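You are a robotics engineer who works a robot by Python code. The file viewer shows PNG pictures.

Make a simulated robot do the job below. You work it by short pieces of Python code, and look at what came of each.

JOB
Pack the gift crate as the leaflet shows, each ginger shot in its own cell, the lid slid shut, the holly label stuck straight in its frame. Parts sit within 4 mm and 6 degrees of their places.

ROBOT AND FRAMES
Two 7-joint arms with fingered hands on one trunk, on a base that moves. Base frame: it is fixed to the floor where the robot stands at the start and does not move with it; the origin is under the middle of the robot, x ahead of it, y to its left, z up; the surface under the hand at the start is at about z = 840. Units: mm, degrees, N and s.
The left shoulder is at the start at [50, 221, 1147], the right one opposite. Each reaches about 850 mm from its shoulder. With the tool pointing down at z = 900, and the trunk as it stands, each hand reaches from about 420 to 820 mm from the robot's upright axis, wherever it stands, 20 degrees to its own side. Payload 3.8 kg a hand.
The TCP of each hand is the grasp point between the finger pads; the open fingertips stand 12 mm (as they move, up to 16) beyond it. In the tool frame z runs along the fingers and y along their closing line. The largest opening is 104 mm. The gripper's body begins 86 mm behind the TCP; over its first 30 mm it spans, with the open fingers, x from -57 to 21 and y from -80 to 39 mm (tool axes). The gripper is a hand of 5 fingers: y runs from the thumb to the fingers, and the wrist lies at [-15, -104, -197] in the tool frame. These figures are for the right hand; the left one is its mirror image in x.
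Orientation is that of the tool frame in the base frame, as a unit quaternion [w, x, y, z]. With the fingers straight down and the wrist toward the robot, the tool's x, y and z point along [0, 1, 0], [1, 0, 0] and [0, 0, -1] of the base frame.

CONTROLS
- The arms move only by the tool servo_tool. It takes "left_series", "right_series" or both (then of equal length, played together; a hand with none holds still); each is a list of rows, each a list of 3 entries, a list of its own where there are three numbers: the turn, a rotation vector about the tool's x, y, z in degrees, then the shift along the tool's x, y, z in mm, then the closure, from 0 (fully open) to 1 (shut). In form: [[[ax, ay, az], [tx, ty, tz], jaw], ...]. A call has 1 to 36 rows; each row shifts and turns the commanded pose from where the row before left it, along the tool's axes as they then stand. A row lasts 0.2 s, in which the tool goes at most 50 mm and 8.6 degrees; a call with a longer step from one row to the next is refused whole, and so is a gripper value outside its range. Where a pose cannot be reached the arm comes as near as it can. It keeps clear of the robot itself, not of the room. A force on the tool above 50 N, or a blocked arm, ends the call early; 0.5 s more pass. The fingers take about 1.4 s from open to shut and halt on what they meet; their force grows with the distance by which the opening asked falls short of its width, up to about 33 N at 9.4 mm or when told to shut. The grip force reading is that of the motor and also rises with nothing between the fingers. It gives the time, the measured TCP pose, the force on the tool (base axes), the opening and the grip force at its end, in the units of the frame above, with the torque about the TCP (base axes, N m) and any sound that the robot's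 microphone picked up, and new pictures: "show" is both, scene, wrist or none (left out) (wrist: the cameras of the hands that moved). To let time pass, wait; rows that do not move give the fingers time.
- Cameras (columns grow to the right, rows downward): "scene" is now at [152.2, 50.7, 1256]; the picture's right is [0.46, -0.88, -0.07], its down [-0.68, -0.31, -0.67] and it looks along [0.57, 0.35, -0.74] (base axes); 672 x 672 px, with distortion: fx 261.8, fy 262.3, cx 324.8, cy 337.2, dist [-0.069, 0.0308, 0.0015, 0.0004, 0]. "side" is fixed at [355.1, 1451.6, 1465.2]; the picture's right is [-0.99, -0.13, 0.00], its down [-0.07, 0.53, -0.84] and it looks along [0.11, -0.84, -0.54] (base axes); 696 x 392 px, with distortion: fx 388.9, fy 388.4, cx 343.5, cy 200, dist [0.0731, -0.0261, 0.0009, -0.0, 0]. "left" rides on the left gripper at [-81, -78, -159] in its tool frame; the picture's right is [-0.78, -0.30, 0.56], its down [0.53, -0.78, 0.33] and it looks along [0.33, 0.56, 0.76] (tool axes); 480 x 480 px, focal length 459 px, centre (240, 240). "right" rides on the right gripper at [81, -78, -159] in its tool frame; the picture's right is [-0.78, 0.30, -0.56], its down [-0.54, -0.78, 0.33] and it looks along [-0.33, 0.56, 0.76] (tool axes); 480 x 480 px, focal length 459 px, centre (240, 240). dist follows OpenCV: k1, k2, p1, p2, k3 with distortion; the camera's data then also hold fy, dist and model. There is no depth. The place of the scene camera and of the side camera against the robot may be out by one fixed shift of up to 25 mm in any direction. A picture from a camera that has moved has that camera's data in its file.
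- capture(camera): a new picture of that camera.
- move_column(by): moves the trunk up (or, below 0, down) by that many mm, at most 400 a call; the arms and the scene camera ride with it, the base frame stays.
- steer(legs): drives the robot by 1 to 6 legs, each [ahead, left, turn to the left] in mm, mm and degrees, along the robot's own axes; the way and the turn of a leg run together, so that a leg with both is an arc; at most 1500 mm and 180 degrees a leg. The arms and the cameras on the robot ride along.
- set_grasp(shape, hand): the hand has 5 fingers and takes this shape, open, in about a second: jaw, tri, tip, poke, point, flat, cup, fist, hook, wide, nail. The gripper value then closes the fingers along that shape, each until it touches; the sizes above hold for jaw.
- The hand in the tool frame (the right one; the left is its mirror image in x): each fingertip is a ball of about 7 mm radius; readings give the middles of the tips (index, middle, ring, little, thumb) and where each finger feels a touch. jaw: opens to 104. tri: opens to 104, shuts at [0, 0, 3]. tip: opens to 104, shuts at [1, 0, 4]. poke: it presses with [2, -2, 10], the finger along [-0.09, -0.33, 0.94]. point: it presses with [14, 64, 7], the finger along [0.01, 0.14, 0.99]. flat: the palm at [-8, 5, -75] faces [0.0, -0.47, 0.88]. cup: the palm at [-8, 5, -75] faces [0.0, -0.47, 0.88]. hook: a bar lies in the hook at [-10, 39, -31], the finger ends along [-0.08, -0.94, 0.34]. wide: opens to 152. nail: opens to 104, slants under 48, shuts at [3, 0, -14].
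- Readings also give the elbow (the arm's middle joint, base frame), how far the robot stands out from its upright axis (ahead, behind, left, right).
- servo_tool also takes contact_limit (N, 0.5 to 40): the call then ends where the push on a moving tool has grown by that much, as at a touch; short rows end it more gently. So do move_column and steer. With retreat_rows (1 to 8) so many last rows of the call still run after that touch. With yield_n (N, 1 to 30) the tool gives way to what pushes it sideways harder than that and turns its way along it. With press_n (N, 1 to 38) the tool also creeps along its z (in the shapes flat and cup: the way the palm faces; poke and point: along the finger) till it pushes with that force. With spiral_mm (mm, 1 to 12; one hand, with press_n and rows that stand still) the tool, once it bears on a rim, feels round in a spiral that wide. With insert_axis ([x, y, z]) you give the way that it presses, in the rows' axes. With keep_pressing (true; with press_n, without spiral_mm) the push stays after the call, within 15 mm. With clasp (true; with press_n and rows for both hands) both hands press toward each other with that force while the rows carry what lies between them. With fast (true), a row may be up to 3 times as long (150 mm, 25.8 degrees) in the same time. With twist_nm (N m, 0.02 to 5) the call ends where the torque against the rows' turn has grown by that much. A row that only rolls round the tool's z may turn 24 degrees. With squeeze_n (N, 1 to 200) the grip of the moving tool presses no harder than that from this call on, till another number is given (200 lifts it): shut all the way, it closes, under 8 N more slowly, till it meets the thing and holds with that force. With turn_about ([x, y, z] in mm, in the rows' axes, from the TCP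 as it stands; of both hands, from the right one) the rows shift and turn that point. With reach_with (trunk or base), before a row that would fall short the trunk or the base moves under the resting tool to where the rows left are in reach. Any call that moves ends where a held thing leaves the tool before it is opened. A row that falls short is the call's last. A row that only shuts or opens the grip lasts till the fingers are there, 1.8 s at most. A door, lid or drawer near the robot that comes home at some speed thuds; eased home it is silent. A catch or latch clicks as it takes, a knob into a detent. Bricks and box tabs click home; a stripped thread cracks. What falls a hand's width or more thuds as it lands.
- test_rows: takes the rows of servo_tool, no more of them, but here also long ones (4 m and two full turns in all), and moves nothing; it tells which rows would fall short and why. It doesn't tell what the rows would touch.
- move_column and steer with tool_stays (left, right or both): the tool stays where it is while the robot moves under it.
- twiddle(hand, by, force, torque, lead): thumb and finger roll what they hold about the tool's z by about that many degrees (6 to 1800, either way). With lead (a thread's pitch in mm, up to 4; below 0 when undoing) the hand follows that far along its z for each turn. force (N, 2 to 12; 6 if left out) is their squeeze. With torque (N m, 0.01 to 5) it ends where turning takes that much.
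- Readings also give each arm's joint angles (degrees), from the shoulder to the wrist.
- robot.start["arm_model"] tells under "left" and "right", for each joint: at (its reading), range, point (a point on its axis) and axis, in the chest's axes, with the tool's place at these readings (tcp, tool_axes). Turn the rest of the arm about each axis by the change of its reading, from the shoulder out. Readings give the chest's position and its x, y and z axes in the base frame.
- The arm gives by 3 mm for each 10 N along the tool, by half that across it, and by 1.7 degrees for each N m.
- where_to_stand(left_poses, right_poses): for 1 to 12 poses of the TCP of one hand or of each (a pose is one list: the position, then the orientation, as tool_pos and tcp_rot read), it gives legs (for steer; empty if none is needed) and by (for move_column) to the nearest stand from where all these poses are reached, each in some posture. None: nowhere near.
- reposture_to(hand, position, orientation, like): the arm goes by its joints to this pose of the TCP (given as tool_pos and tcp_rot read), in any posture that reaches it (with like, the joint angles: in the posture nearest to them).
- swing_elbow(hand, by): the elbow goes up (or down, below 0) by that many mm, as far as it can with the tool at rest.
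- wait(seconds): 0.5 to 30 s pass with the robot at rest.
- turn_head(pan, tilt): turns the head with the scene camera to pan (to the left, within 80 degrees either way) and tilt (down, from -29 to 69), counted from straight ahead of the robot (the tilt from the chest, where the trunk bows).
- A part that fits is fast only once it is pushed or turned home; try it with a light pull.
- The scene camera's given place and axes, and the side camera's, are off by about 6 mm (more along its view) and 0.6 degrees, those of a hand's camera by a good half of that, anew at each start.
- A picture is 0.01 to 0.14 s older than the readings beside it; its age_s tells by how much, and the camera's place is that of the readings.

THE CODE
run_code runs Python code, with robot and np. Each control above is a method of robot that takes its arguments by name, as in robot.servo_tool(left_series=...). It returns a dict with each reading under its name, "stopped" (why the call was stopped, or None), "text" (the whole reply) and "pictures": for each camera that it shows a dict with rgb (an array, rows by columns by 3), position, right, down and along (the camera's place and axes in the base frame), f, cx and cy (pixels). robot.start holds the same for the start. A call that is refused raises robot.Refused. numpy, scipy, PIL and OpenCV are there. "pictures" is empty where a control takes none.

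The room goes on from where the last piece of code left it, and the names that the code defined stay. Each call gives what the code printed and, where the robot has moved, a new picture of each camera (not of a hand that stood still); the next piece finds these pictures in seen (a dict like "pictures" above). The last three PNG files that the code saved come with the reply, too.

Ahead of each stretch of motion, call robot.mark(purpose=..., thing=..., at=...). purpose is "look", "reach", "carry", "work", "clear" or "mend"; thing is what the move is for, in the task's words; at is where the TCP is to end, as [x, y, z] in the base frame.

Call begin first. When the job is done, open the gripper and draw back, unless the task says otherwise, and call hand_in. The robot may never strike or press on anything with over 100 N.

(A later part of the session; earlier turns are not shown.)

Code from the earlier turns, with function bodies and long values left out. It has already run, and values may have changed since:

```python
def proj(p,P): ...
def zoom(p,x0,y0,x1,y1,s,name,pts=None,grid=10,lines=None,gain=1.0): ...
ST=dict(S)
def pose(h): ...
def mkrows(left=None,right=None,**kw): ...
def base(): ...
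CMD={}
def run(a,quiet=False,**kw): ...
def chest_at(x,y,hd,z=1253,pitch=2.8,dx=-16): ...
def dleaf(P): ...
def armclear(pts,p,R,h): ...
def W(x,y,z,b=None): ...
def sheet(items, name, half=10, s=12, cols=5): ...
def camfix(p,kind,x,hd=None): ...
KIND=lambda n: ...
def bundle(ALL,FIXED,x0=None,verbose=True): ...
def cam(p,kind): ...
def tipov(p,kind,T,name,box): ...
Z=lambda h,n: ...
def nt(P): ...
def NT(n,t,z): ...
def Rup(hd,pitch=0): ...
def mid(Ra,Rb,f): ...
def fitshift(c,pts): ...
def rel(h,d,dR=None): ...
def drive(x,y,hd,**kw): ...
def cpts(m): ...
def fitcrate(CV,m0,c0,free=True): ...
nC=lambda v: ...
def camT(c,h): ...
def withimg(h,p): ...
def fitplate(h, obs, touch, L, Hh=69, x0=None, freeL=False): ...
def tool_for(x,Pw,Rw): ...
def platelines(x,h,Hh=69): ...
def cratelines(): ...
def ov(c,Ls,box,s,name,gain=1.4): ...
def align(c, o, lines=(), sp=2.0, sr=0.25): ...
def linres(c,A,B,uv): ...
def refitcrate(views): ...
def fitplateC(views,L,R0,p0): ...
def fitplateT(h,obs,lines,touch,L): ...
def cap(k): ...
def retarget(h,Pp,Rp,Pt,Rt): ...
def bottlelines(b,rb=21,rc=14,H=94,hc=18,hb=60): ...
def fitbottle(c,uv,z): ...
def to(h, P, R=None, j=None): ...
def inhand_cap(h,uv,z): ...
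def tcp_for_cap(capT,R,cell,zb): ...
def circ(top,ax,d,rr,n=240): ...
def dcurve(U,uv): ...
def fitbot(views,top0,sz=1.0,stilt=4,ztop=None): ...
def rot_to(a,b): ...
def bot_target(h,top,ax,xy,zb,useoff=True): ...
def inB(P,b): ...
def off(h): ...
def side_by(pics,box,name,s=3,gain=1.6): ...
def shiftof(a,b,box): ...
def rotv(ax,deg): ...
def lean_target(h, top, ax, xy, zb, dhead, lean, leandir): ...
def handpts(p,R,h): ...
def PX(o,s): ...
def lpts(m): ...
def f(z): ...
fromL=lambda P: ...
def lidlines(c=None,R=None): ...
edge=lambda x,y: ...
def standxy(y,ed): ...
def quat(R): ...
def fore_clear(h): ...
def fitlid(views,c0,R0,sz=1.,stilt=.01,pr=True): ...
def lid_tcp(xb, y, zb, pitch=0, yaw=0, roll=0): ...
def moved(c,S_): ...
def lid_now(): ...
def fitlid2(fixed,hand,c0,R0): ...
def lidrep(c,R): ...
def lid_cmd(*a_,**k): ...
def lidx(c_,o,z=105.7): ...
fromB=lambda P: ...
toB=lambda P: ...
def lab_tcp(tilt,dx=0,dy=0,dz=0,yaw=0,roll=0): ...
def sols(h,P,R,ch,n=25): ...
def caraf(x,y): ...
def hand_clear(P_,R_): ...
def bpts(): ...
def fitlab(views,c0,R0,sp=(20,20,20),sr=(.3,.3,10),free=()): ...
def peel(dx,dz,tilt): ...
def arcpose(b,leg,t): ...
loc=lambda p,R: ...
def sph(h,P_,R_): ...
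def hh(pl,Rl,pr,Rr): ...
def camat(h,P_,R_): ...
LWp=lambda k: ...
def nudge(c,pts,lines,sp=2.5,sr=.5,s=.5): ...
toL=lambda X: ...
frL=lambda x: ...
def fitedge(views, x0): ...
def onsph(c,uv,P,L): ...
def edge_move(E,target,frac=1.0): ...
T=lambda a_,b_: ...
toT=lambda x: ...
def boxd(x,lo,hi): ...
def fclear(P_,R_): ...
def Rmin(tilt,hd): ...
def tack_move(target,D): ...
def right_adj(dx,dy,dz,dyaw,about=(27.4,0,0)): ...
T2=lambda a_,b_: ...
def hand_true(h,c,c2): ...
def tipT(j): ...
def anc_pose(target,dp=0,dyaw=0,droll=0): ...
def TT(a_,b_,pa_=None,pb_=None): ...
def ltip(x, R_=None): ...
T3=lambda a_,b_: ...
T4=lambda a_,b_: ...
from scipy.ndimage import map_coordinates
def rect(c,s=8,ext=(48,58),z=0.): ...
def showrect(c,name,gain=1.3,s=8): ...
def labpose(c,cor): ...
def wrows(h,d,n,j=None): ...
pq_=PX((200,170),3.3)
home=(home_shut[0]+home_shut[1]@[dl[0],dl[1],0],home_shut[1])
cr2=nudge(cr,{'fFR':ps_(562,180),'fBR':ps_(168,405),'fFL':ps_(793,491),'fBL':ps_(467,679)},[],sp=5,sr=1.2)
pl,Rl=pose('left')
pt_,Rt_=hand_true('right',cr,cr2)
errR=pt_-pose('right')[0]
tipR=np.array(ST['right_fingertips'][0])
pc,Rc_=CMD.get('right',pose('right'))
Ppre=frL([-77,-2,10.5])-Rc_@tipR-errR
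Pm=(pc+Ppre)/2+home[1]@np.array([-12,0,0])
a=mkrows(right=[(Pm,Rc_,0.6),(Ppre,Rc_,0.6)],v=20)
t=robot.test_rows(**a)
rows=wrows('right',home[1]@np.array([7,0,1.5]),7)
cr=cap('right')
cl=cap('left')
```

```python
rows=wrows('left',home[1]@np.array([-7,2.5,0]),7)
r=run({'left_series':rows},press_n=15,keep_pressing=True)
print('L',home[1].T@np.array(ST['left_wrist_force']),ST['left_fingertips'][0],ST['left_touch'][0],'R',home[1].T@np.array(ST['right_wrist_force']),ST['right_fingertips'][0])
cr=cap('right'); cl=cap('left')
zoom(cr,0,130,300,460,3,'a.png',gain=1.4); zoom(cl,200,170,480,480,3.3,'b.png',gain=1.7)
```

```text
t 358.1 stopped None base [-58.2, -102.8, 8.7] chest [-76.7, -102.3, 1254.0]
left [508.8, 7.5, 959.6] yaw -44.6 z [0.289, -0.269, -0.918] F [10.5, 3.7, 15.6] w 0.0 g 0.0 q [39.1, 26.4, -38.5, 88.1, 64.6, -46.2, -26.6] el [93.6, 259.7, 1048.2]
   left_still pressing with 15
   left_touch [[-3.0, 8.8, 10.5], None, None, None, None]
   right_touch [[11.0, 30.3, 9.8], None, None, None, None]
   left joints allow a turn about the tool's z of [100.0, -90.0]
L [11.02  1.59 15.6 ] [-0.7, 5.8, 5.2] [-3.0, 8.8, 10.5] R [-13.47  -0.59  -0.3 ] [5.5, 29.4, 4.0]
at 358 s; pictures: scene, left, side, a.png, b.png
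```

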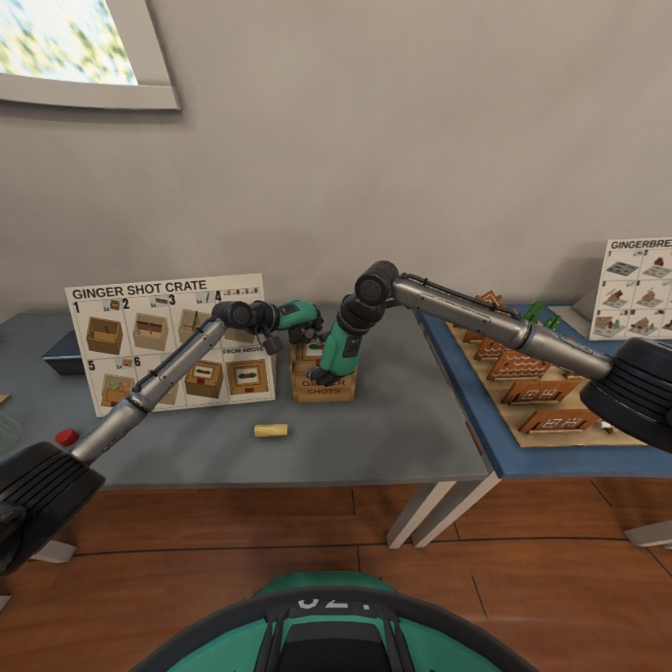

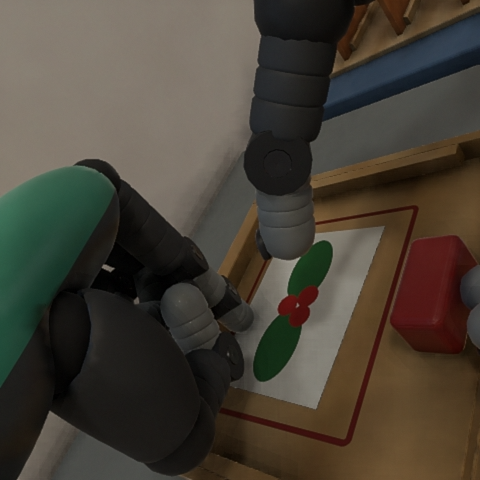

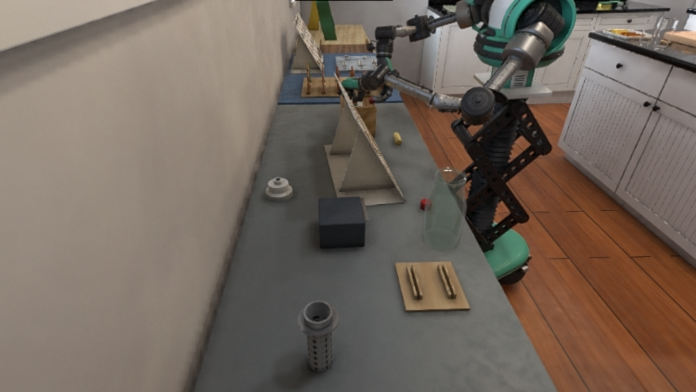

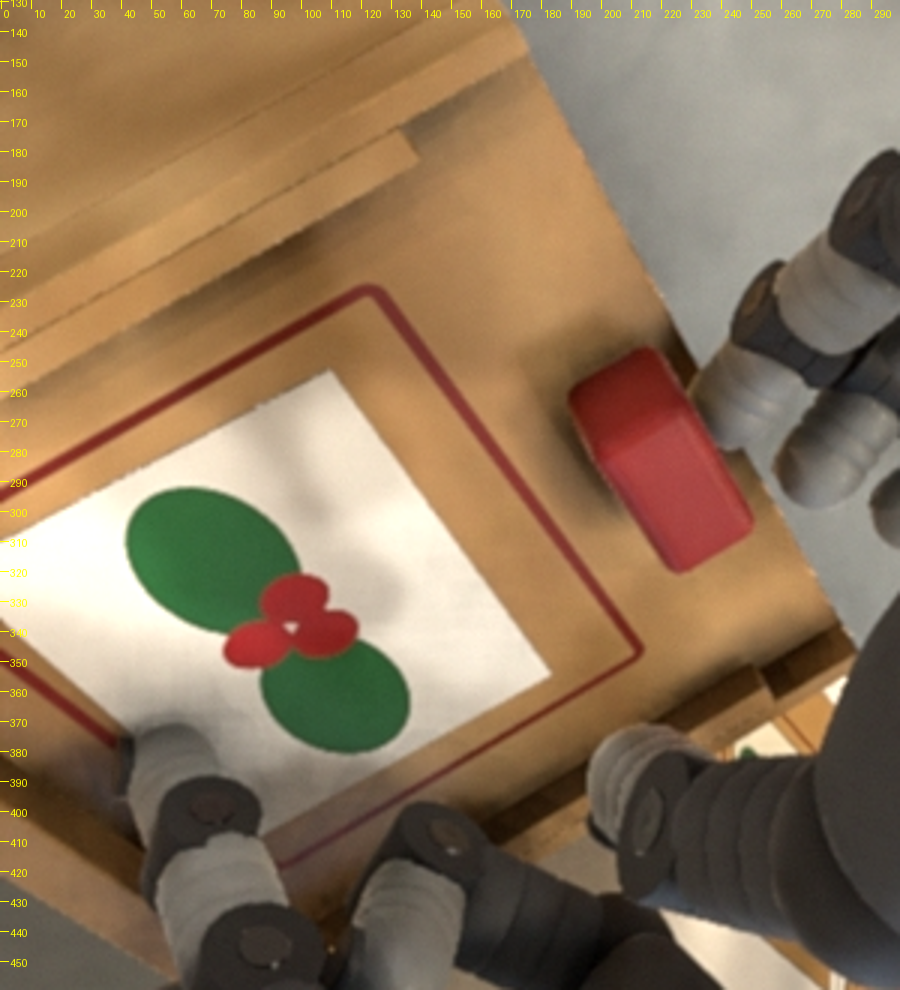

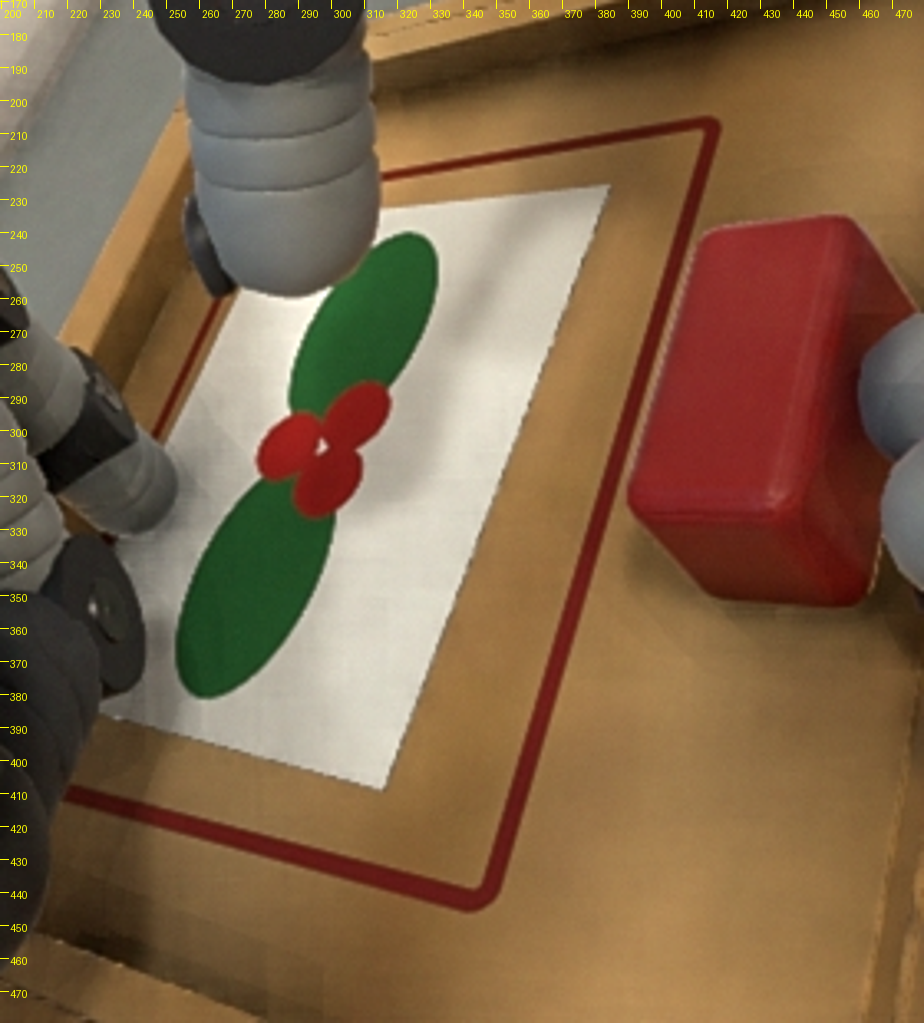

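```python
rows=wrows('left',home[1]@np.array([-5,1,0]),6)
r=run({'left_series':rows},press_n=15,keep_pressing=True)
print('L',home[1].T@np.array(ST['left_wrist_force']),ST['left_fingertips'][0],ST['left_touch'][0],'R',home[1].T@np.array(ST['right_wrist_force']),ST['right_fingertips'][0])
cr=cap('right'); cl=cap('left')
zoom(cr,0,130,300,460,3,'a.png',gain=1.4); zoom(cl,200,170,480,480,3.3,'b.png',gain=1.7)
```

```text
t 359.8 stopped None base [-58.1, -102.9, 8.7] chest [-75.0, -103.6, 1254.4]
left [505.1, 7.8, 958.3] yaw -44.5 z [0.296, -0.264, -0.918] F [20.7, 3.1, 15.9] w 0.0 g 0.2 q [38.6, 27.0, -38.4, 89.2, 63.9, -45.9, -25.9] el [90.0, 263.1, 1046.8]
   left_still pressing with 15
   left_touch [[-2.8, 9.9, 10.8], None, None, None, None]
   right_touch [[9.8, 29.2, 10.3], None, None, None, None]
   left joints allow a turn about the tool's z of [110.0, -90.0]
L [20.91 -0.98 15.9 ] [-0.1, 7.2, 5.8] [-2.8, 9.9, 10.8] R [-16.31  -1.05   0.1 ] [5.9, 28.3, 4.6]
at 360 s; pictures: scene, side, a.png, b.png
```

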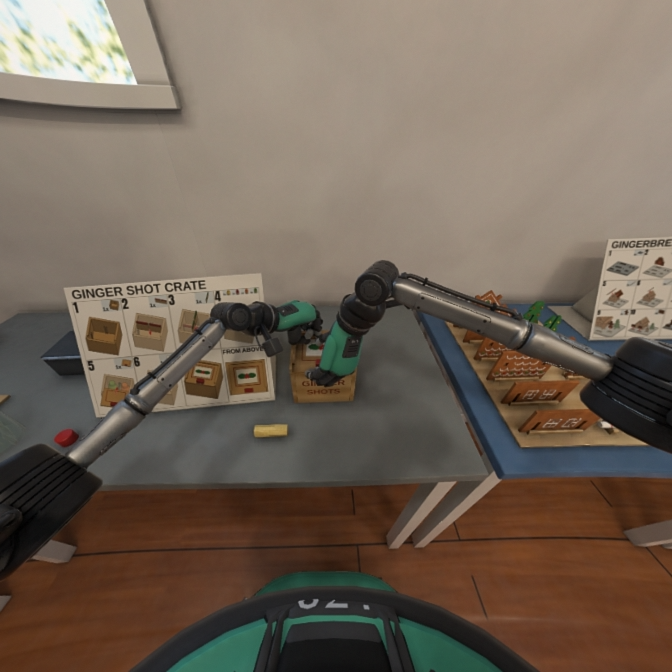

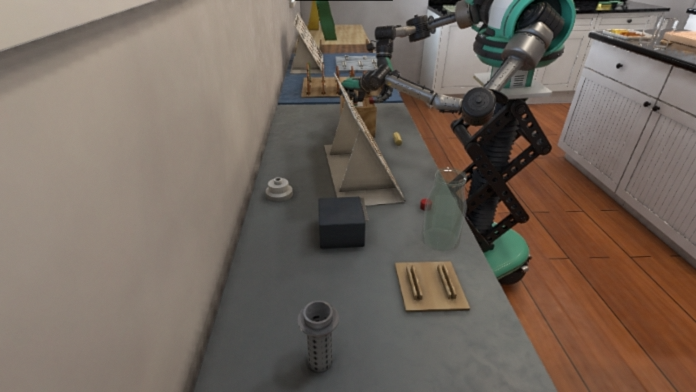

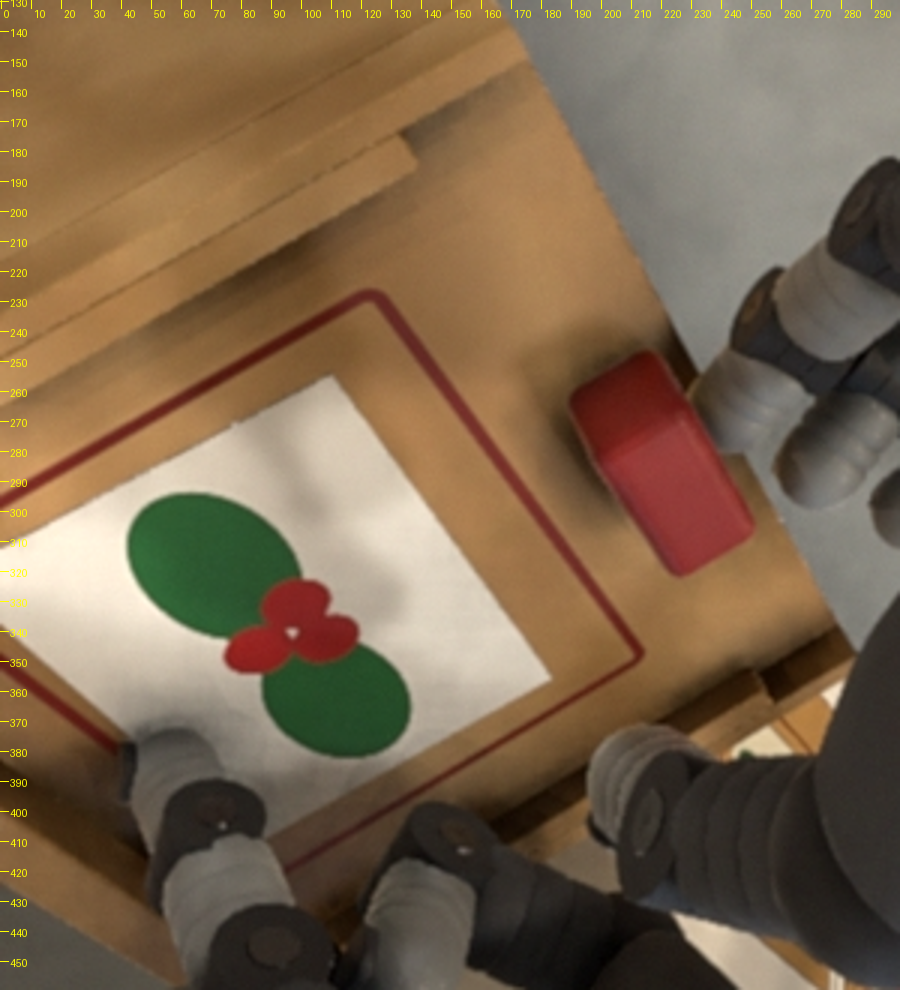

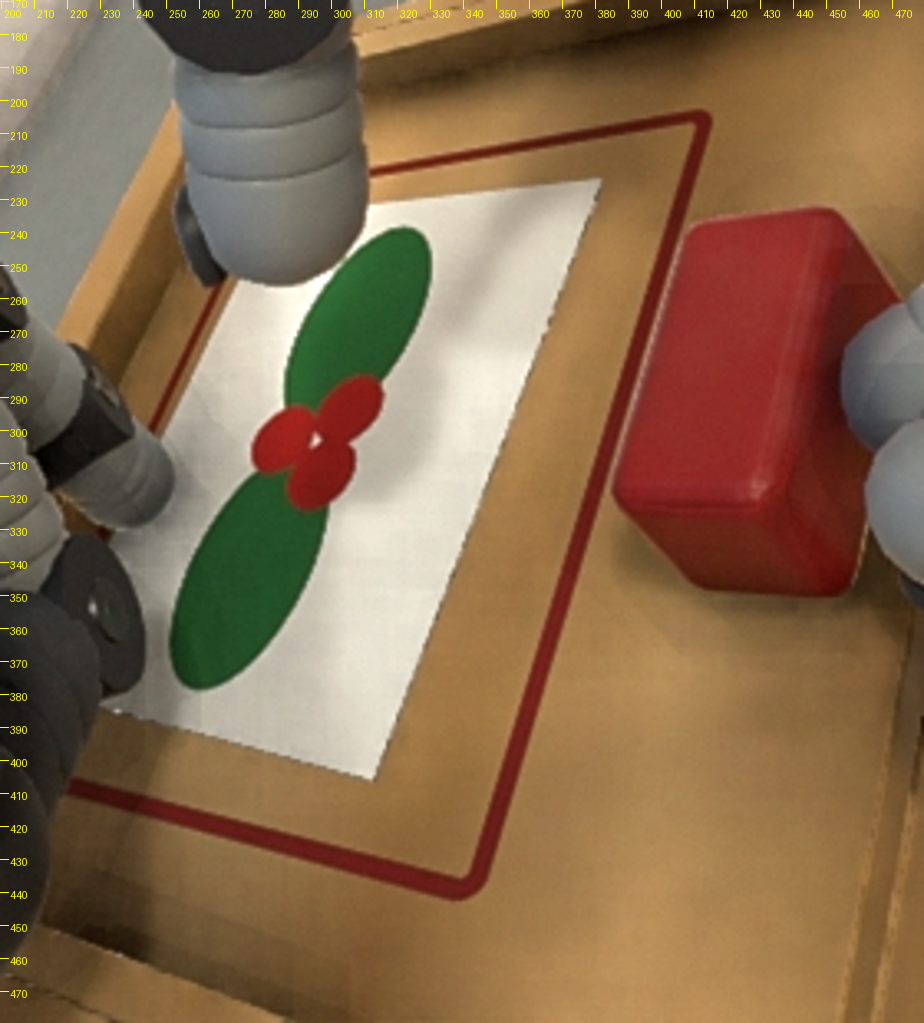

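```python
r=run({'left_series':wrows('left',home[1]@np.array([6.5,0,0]),4),'right_series':wrows('right',home[1]@np.array([-6,0,0]),4)})
def rep(): print('L',(home[1].T@np.array(ST['left_wrist_force'])).round(1),ST['left_fingertips'][0],ST['left_touch'][0],toL(pose('left')[0]).round(1),'R',(home[1].T@np.array(ST['right_wrist_force'])).round(1))
rep()
r=run({'left_series':wrows('left',[0,0,0],10)},press_n=2.5); rep()
cr=cap('right'); cl=cap('left')
zoom(cr,0,130,300,460,3,'a.png',gain=1.4); zoom(cl,200,170,480,480,3.3,'b.png',gain=1.7)
```

```text
t 361.1 stopped None base [-58.1, -102.9, 8.7] chest [-74.9, -104.0, 1254.4]
left [511.3, 4.7, 960.6] yaw -45.1 z [0.292, -0.273, -0.917] F [15.1, -3.4, 20.7] w 0.0 g 0.1 q [39.5, 26.1, -38.5, 87.6, 65.0, -46.1, -27.1] el [94.8, 260.5, 1052.7]
right [425.7, -20.1, 983.7] yaw -164.0 z [0.502, 0.623, -0.6] F [-10.0, 0.5, -2.3] w 41.2 g 0.1 q [68.3, 32.2, -72.3, 99.8, 77.1, -75.6, -143.5] el [256.3, -412.6, 1152.1]
   left_touch [[-3.9, 4.8, 10.9], None, None, None, None]
   right_touch [[10.1, 26.0, 10.5], None, None, None, None]
   left joints allow a turn about the tool's z of [100.0, -90.0]
   right joints allow a turn about the tool's z of [290.0, -140.0]
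L [14.2 -6.3 20.7] [-1.6, 1.6, 3.8] [-3.9, 4.8, 10.9] [34.4  9.8  8.4] R [-9.7  2.4 -2.3]
t 363.3 stopped None base [-58.1, -102.9, 8.7] chest [-74.2, -104.9, 1254.2]
left [510.8, 7.0, 961.8] yaw -44.9 z [0.281, -0.261, -0.923] F [18.6, -0.5, 4.1] w 0.0 g 0.0 q [39.9, 26.3, -38.6, 88.0, 64.3, -47.2, -26.1] el [96.9, 259.6, 1051.3]
   left_mean force [18.3, -1.29, 6.7]
   left_touch [[-4.8, 1.6, 10.7], None, None, None, None]
   right_mean force [-13.36, -1.78, 1.6]
   right_touch [[9.0, 29.3, 10.8], None, None, None, None]
   left joints allow a turn about the tool's z of [100.0, -90.0]
L [18.1 -4.1  4.1] [-2.7, -0.3, 3.5] [-4.8, 1.6, 10.7] [34.3 12.1  9.6] R [-13.2   1.3   3.9]
at 363 s; pictures: scene, right, left, side, a.png, b.png
```

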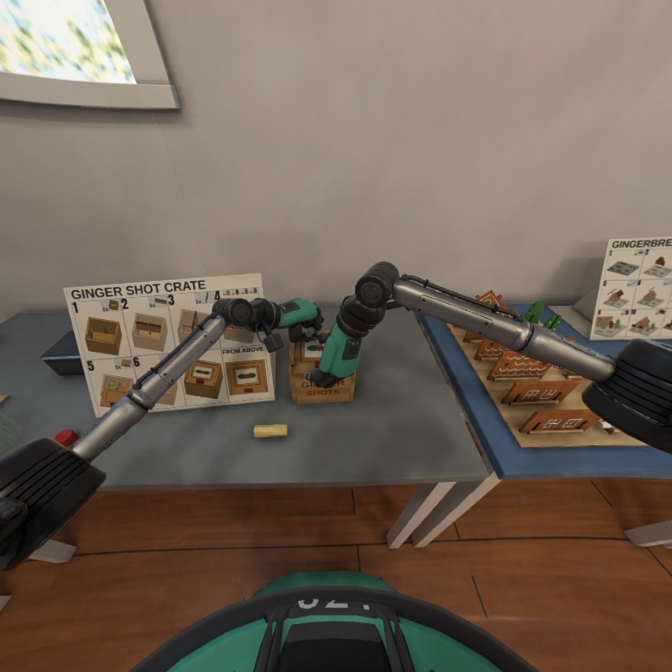

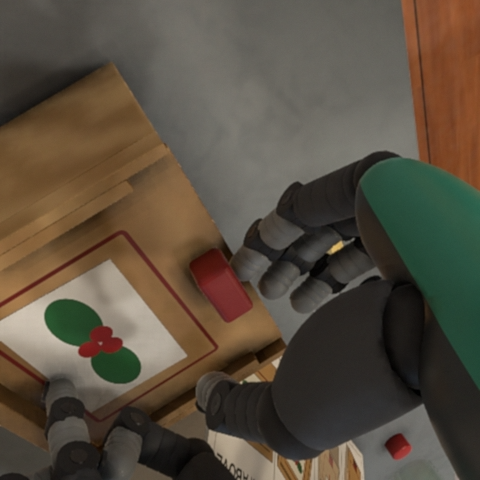

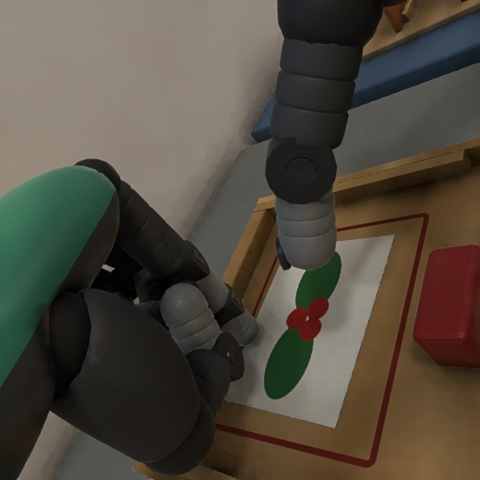

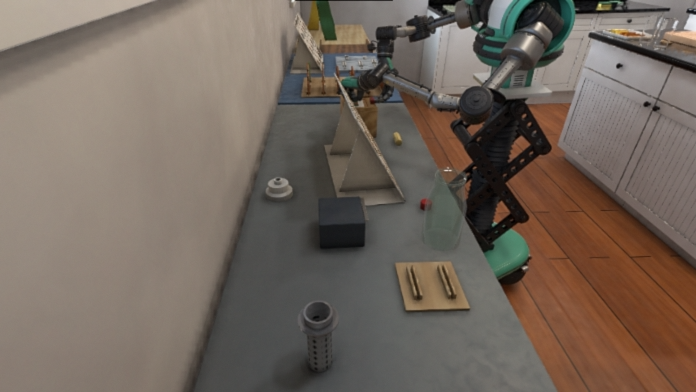

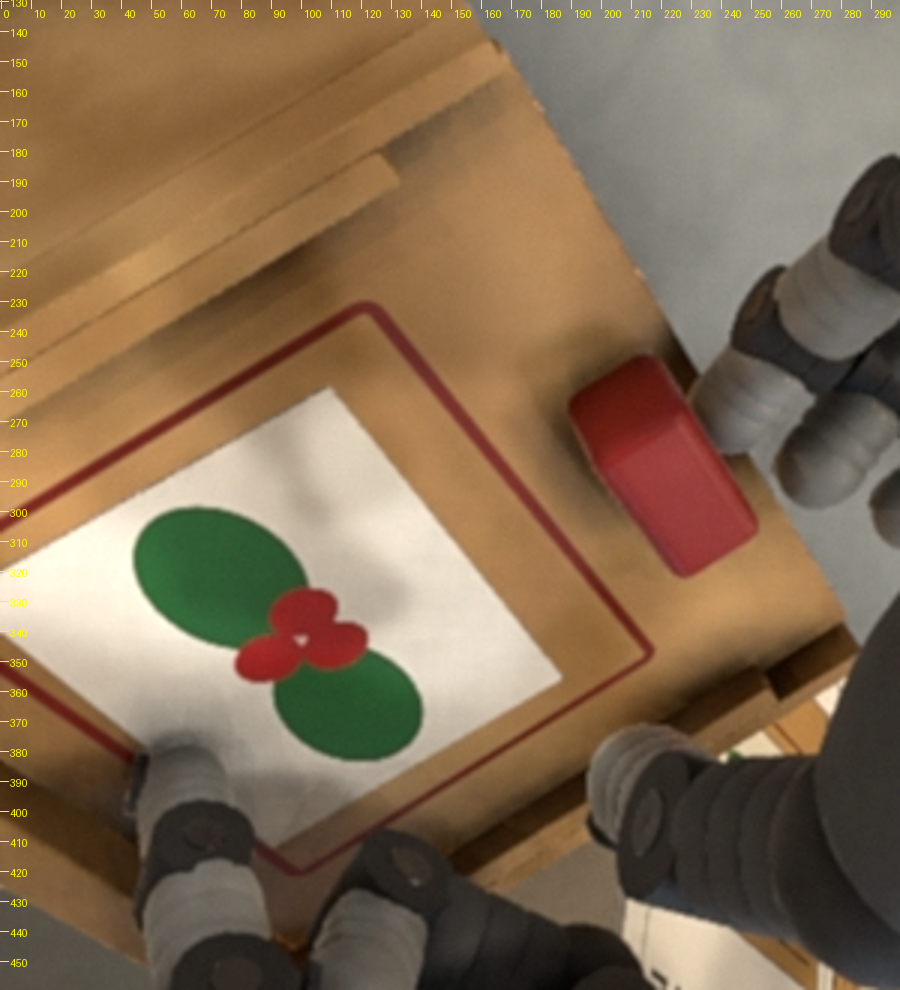

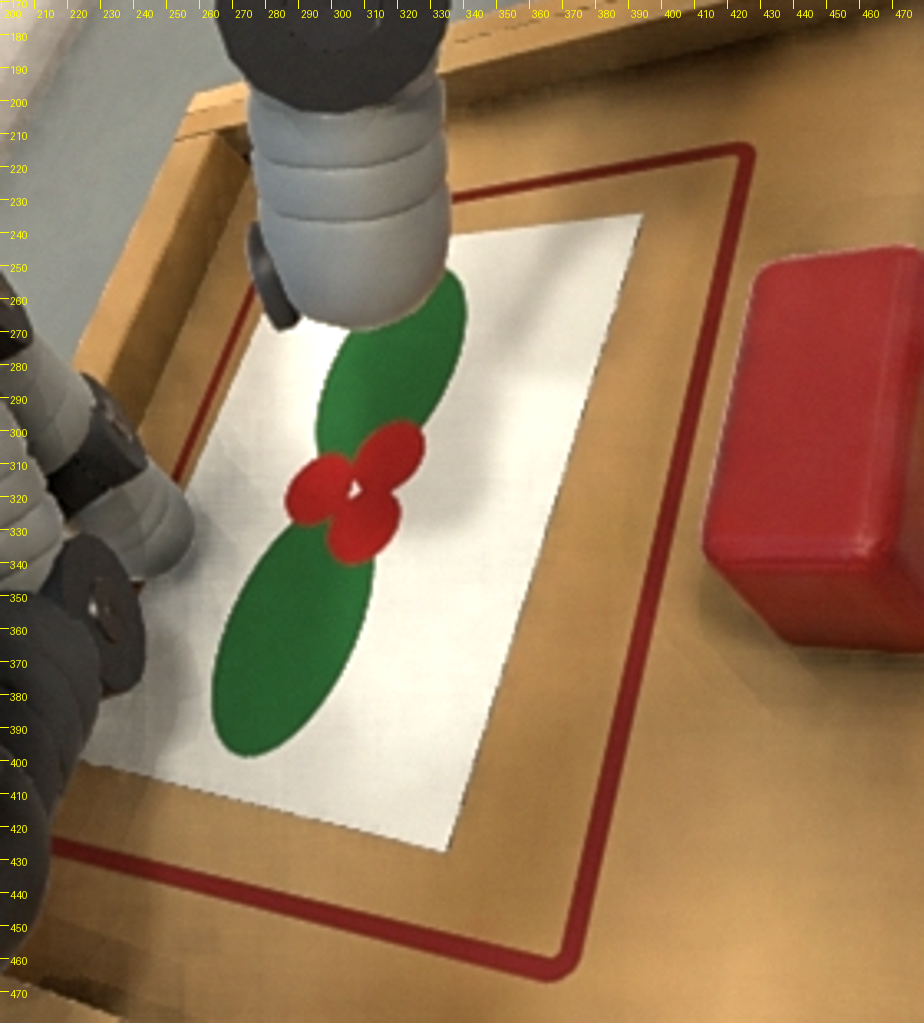

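```python
def edgepts(c,A,B,kind,n=25,w=2.5,z=.3):
    # sub-pixel offsets (mm) across the line A-B (frame coords); kind: 'line' dark stripe, 'edge' white-to-wood step
    A=np.array(A,float);B=np.array(B,float); d=(B-A)/np.linalg.norm(B-A); nn=np.array([-d[1],d[0]]); ts=np.linspace(-w,w,101); out=[]
    img=c['rgb'].astype(float)
    for s in np.linspace(0,1,n):
        Q=A+(B-A)*s+np.outer(ts,nn); uv=proj(c,[frL([q[0],q[1],z]) for q in Q])
        if uv.min()<1 or uv.max()>478: continue
        g=map_coordinates(img[...,1],uv[:,::-1].T,order=1); b=map_coordinates(img[...,2],uv[:,::-1].T,order=1)
        if kind=='line':
            base_=np.linspace(g[:8].mean(),g[-8:].mean(),101); wgt=np.clip(base_-g-5,0,None); t=(wgt*ts).sum()/max(wgt.sum(),1e-6)
        else:
            gr=np.abs(np.gradient(b)); gr=np.clip(gr-gr.max()*.3,0,None); t=(gr*ts).sum()/gr.sum()
        out.append(A+(B-A)*s+t*nn)
    return np.array(out)
def set_home_from(c,pts,lines=()):
    global home
    cc,RR=fitlid([(c,pts,list(lines),.5)],home[0],home[1],sz=3,pr=False); home=(cc,RR); print('home',cc.round(1),np.degrees(np.arctan2(RR[1,0],RR[0,0])).round(2))
pt2=PX((0,130),3)
set_home_from(cr,{'fFR':pt2(367,304),'fFL':pt2(652,653),'fBL':pt2(297,874)},[('fBR','fFR',pt2(8,519)),('fBR','fBL',pt2(8,671))])
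cl2=nudge(cl,{'fFL':pq_(560,977),'fFR':pq_(750,147)},[('fBR','fBL',pq_(180,470)),('fBR','fBL',pq_(250,300)),('fBL','fFL',pq_(60,848)),('fBR','fFR',pq_(460,197))],sp=5,sr=1.2)
F1=edgepts(cl2,(-36.1,-40),(-36.1,40),'line',9); E1=edgepts(cl2,(-24.7,-34),(-22,34),'edge',9)
B1=edgepts(cl2,(36.1,-25),(36.1,-3),'line',6,w=1.8); E2=edgepts(cl2,(32.2,-25),(33.1,-3),'edge',6,w=1.5)
print(F1[:,0],E1[:,0],B1[:,0],E2[:,0],sep='\n')
showrect(cl2,'a.png',1.6)
zoom(cl,215,285,285,365,12,'b.png',gain=2.0); zoom(cr,25,355,105,425,12,'c.png',gain=1.8)
```

```text
home [467.7 -11.  952.4] 12.62
nudge [-3.36 -3.43 -2.58 -0.33 -0.67 -0.04] res [ 0.14  0.08  0.02 -0.3  -0.24 -0.21  0.26 -0.69]
[-36.33 -36.36 -36.44 -36.46 -36.52 -36.57 -36.63 -36.67 -36.73]
[-24.5  -24.43 -24.07 -23.63 -23.29 -22.99 -22.66 -22.41 -22.15]
[35.98 35.93 35.88 35.93 35.89 35.47]
[32.01 32.19 32.33 32.55 32.66 32.95]
at 363 s; pictures: a.png, b.png, c.png
```

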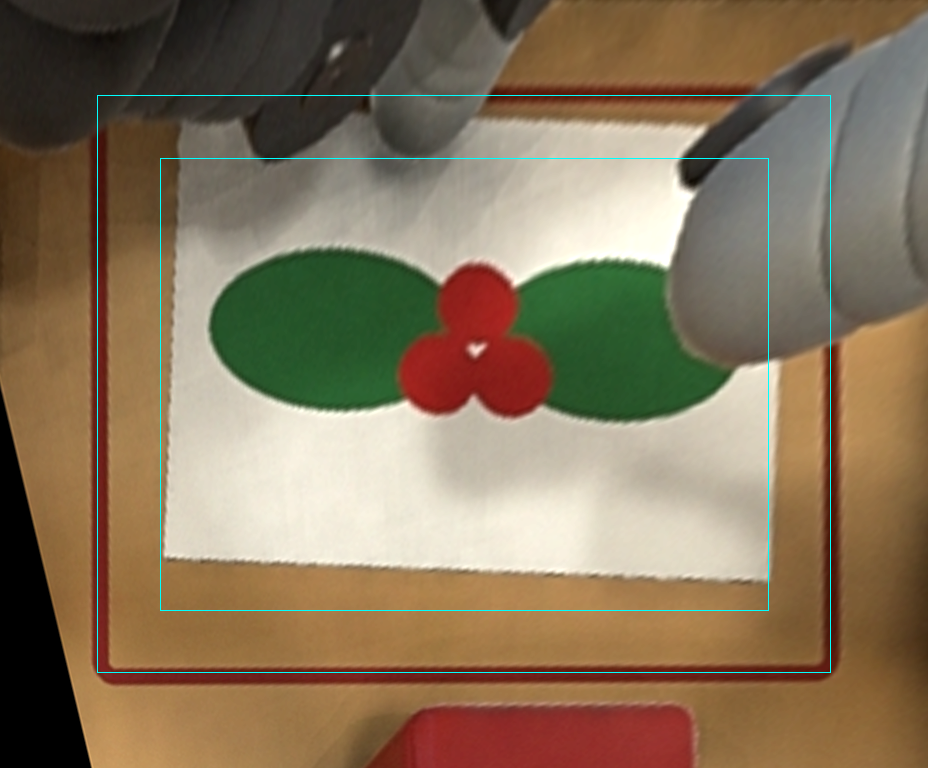

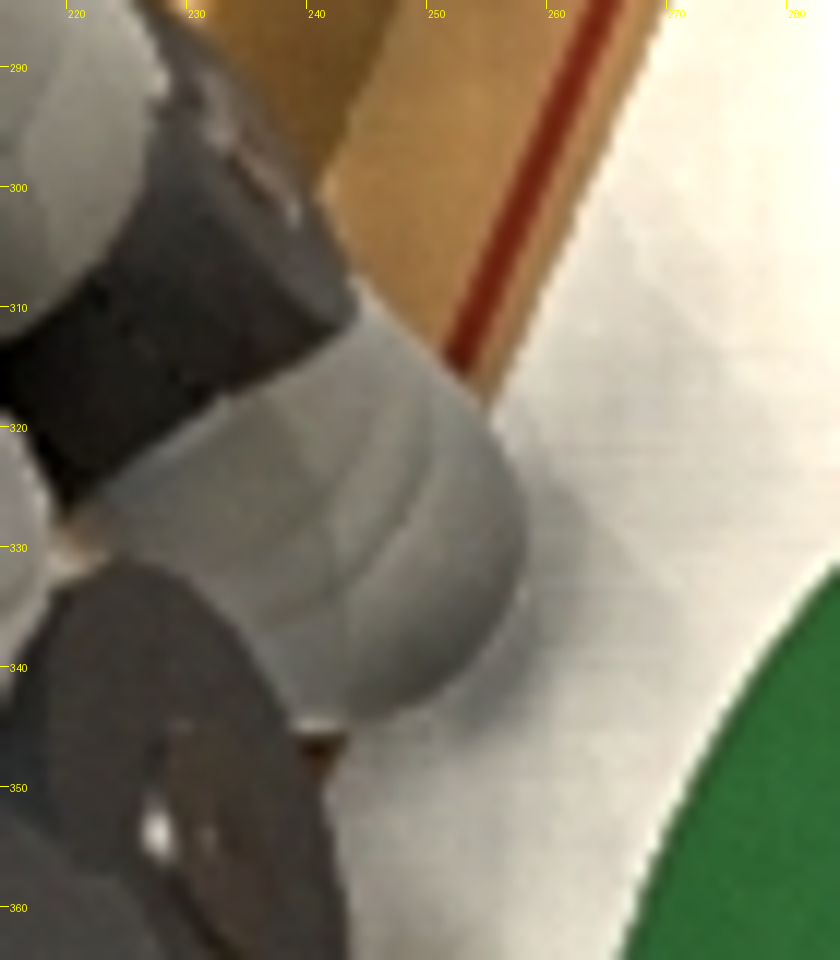

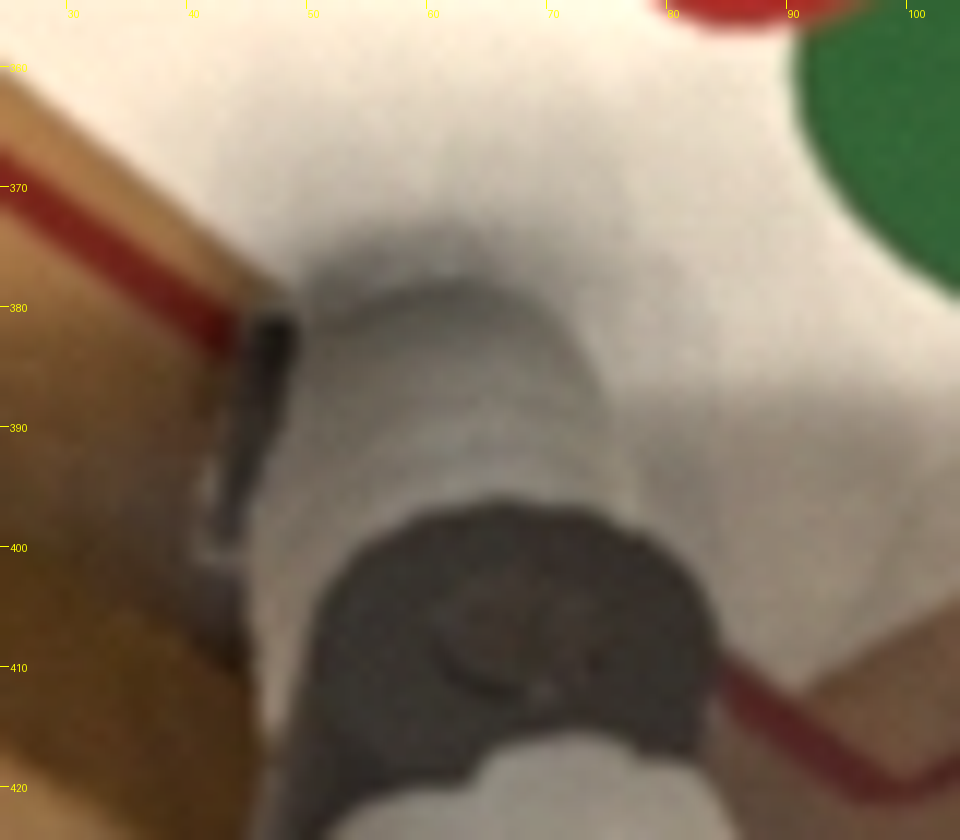

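```python
r=run({'left_series':wrows('left',home[1]@np.array([7,2,-0.8]),5),'right_series':wrows('right',home[1]@np.array([-4.5,0,1]),5)},quiet=True); rep()
cr=cap('right'); cl=cap('left')
zoom(cr,0,130,300,460,3,'a.png',gain=1.4); zoom(cl,200,170,480,480,3.3,'b.png',gain=1.7)
```

```text
L [ 6.3 -5.1  8. ] [-3.6, -4.2, 1.3] [-6.0, -2.6, 8.6] [37.9  7.5  9.6] R [-6.6  1.9 -1.1]
at 365 s; pictures: scene, side, a.png, b.png
```

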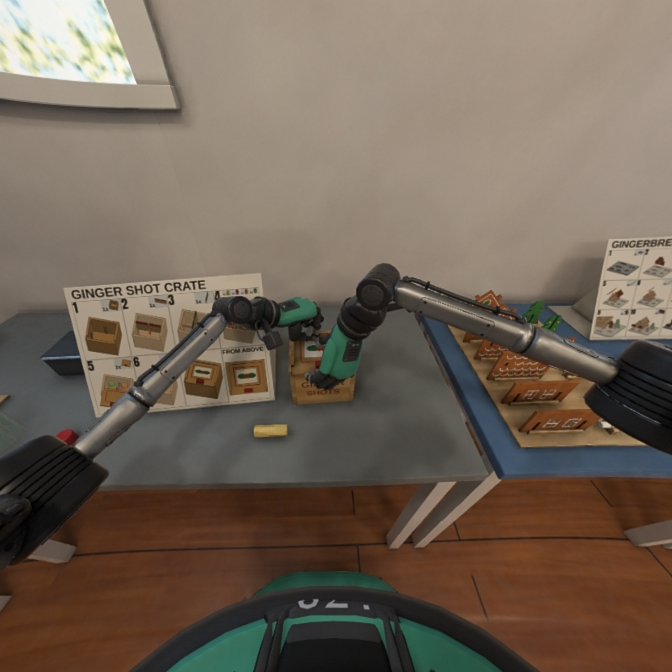

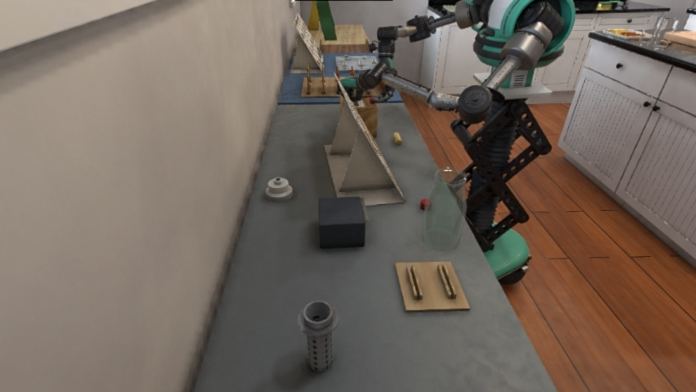

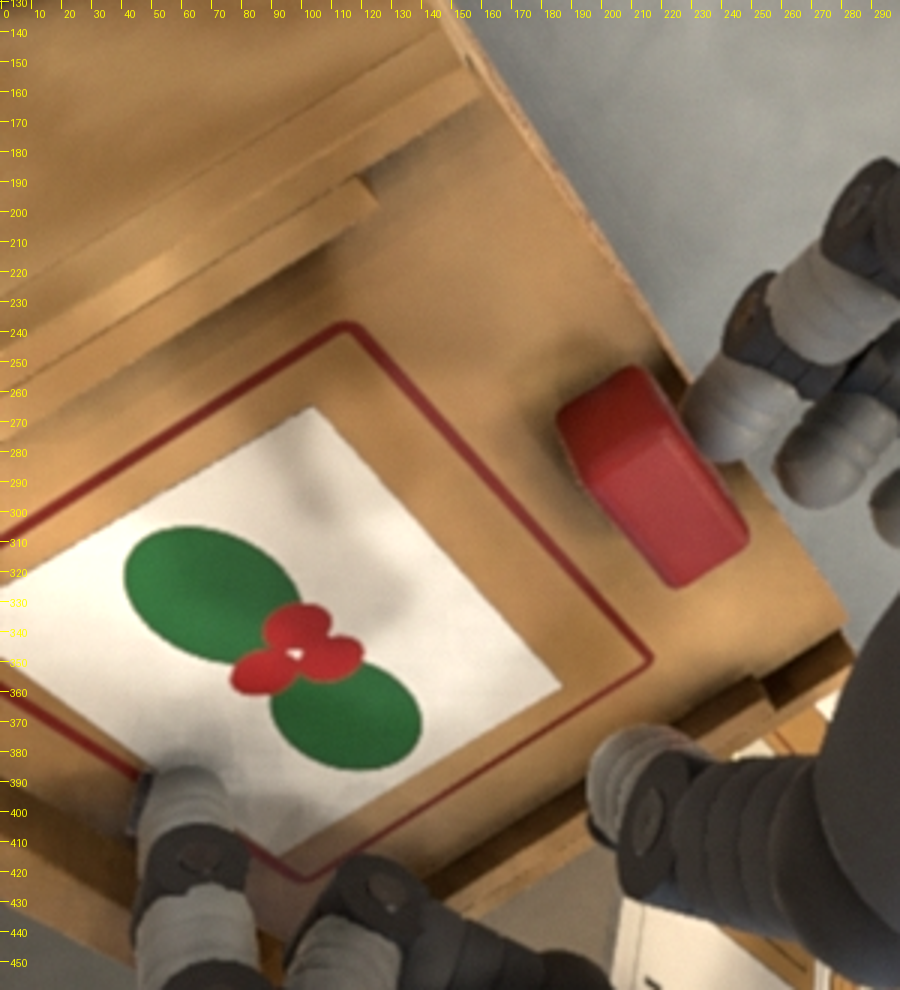

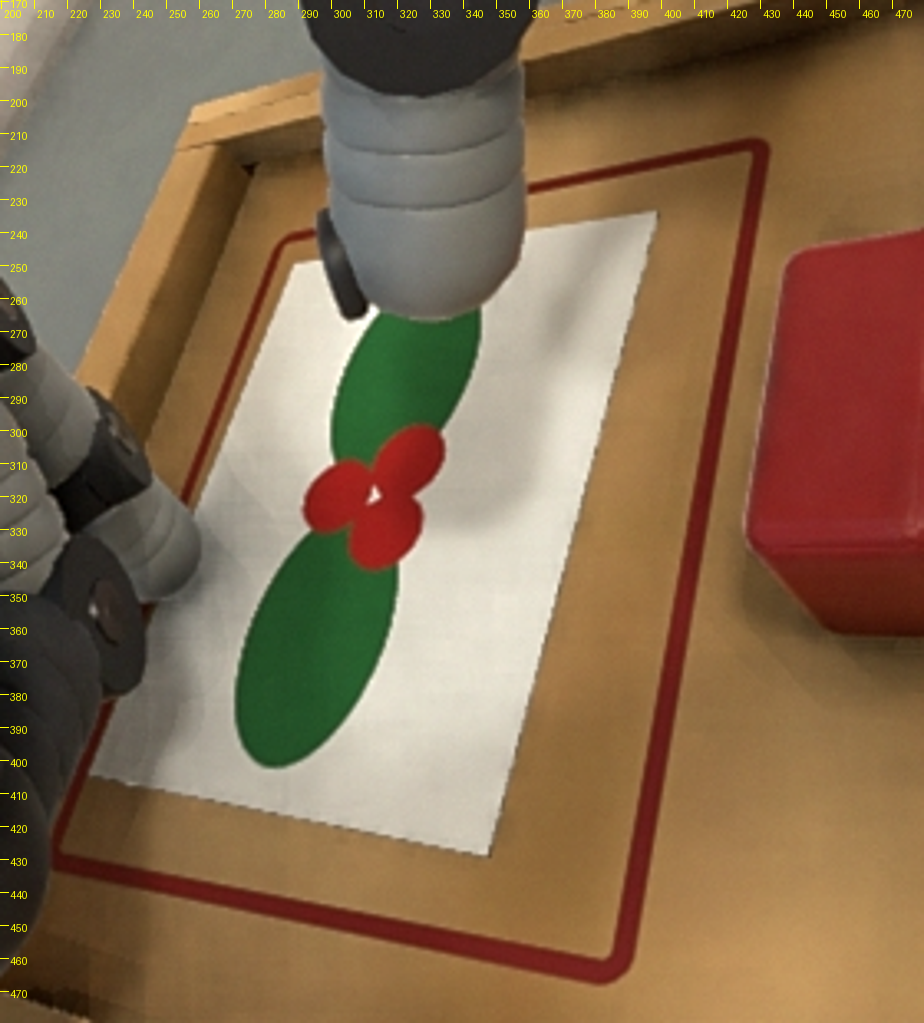

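```python
for k,dz in enumerate((5.5,3.0)):
    r=run({'left_series':wrows('left',home[1]@np.array([0,-1.5,dz]),4)},quiet=True); rep()
    print([l for l in r['text'].split('\n') if 'touch' in l or 'heard' in l])
    cl=cap('left'); zoom(cl,200,220,420,440,4.2,'ab'[k]+'.png',gain=1.7)
cr=cap('right'); zoom(cr,0,130,300,460,3,'c.png',gain=1.4)
```

```text
L [ 5.3 -0.5  1.2] [-3.4, -4.1, 2.1] [-5.7, -1.9, 9.4] [38.6  7.3 10.2] R [-4.9  0.4 -0.5]
['left_touch: [[-5.7, -1.9, 9.4], -, -, -, -]', 'right_touch: [[8.5, 26.6, 9.2], -, -, -, -]']
L [-0.3  0.8  0.4] [-3.5, -2.0, 2.3] [-5.7, -1.9, 9.4] [36.1  8.  11.1] R [-3.6  0.3 -0. ]
['right_touch: [[9.1, 25.0, 10.5], -, -, -, -]']
at 367 s; pictures: scene, side, a.png, b.png, c.png
```

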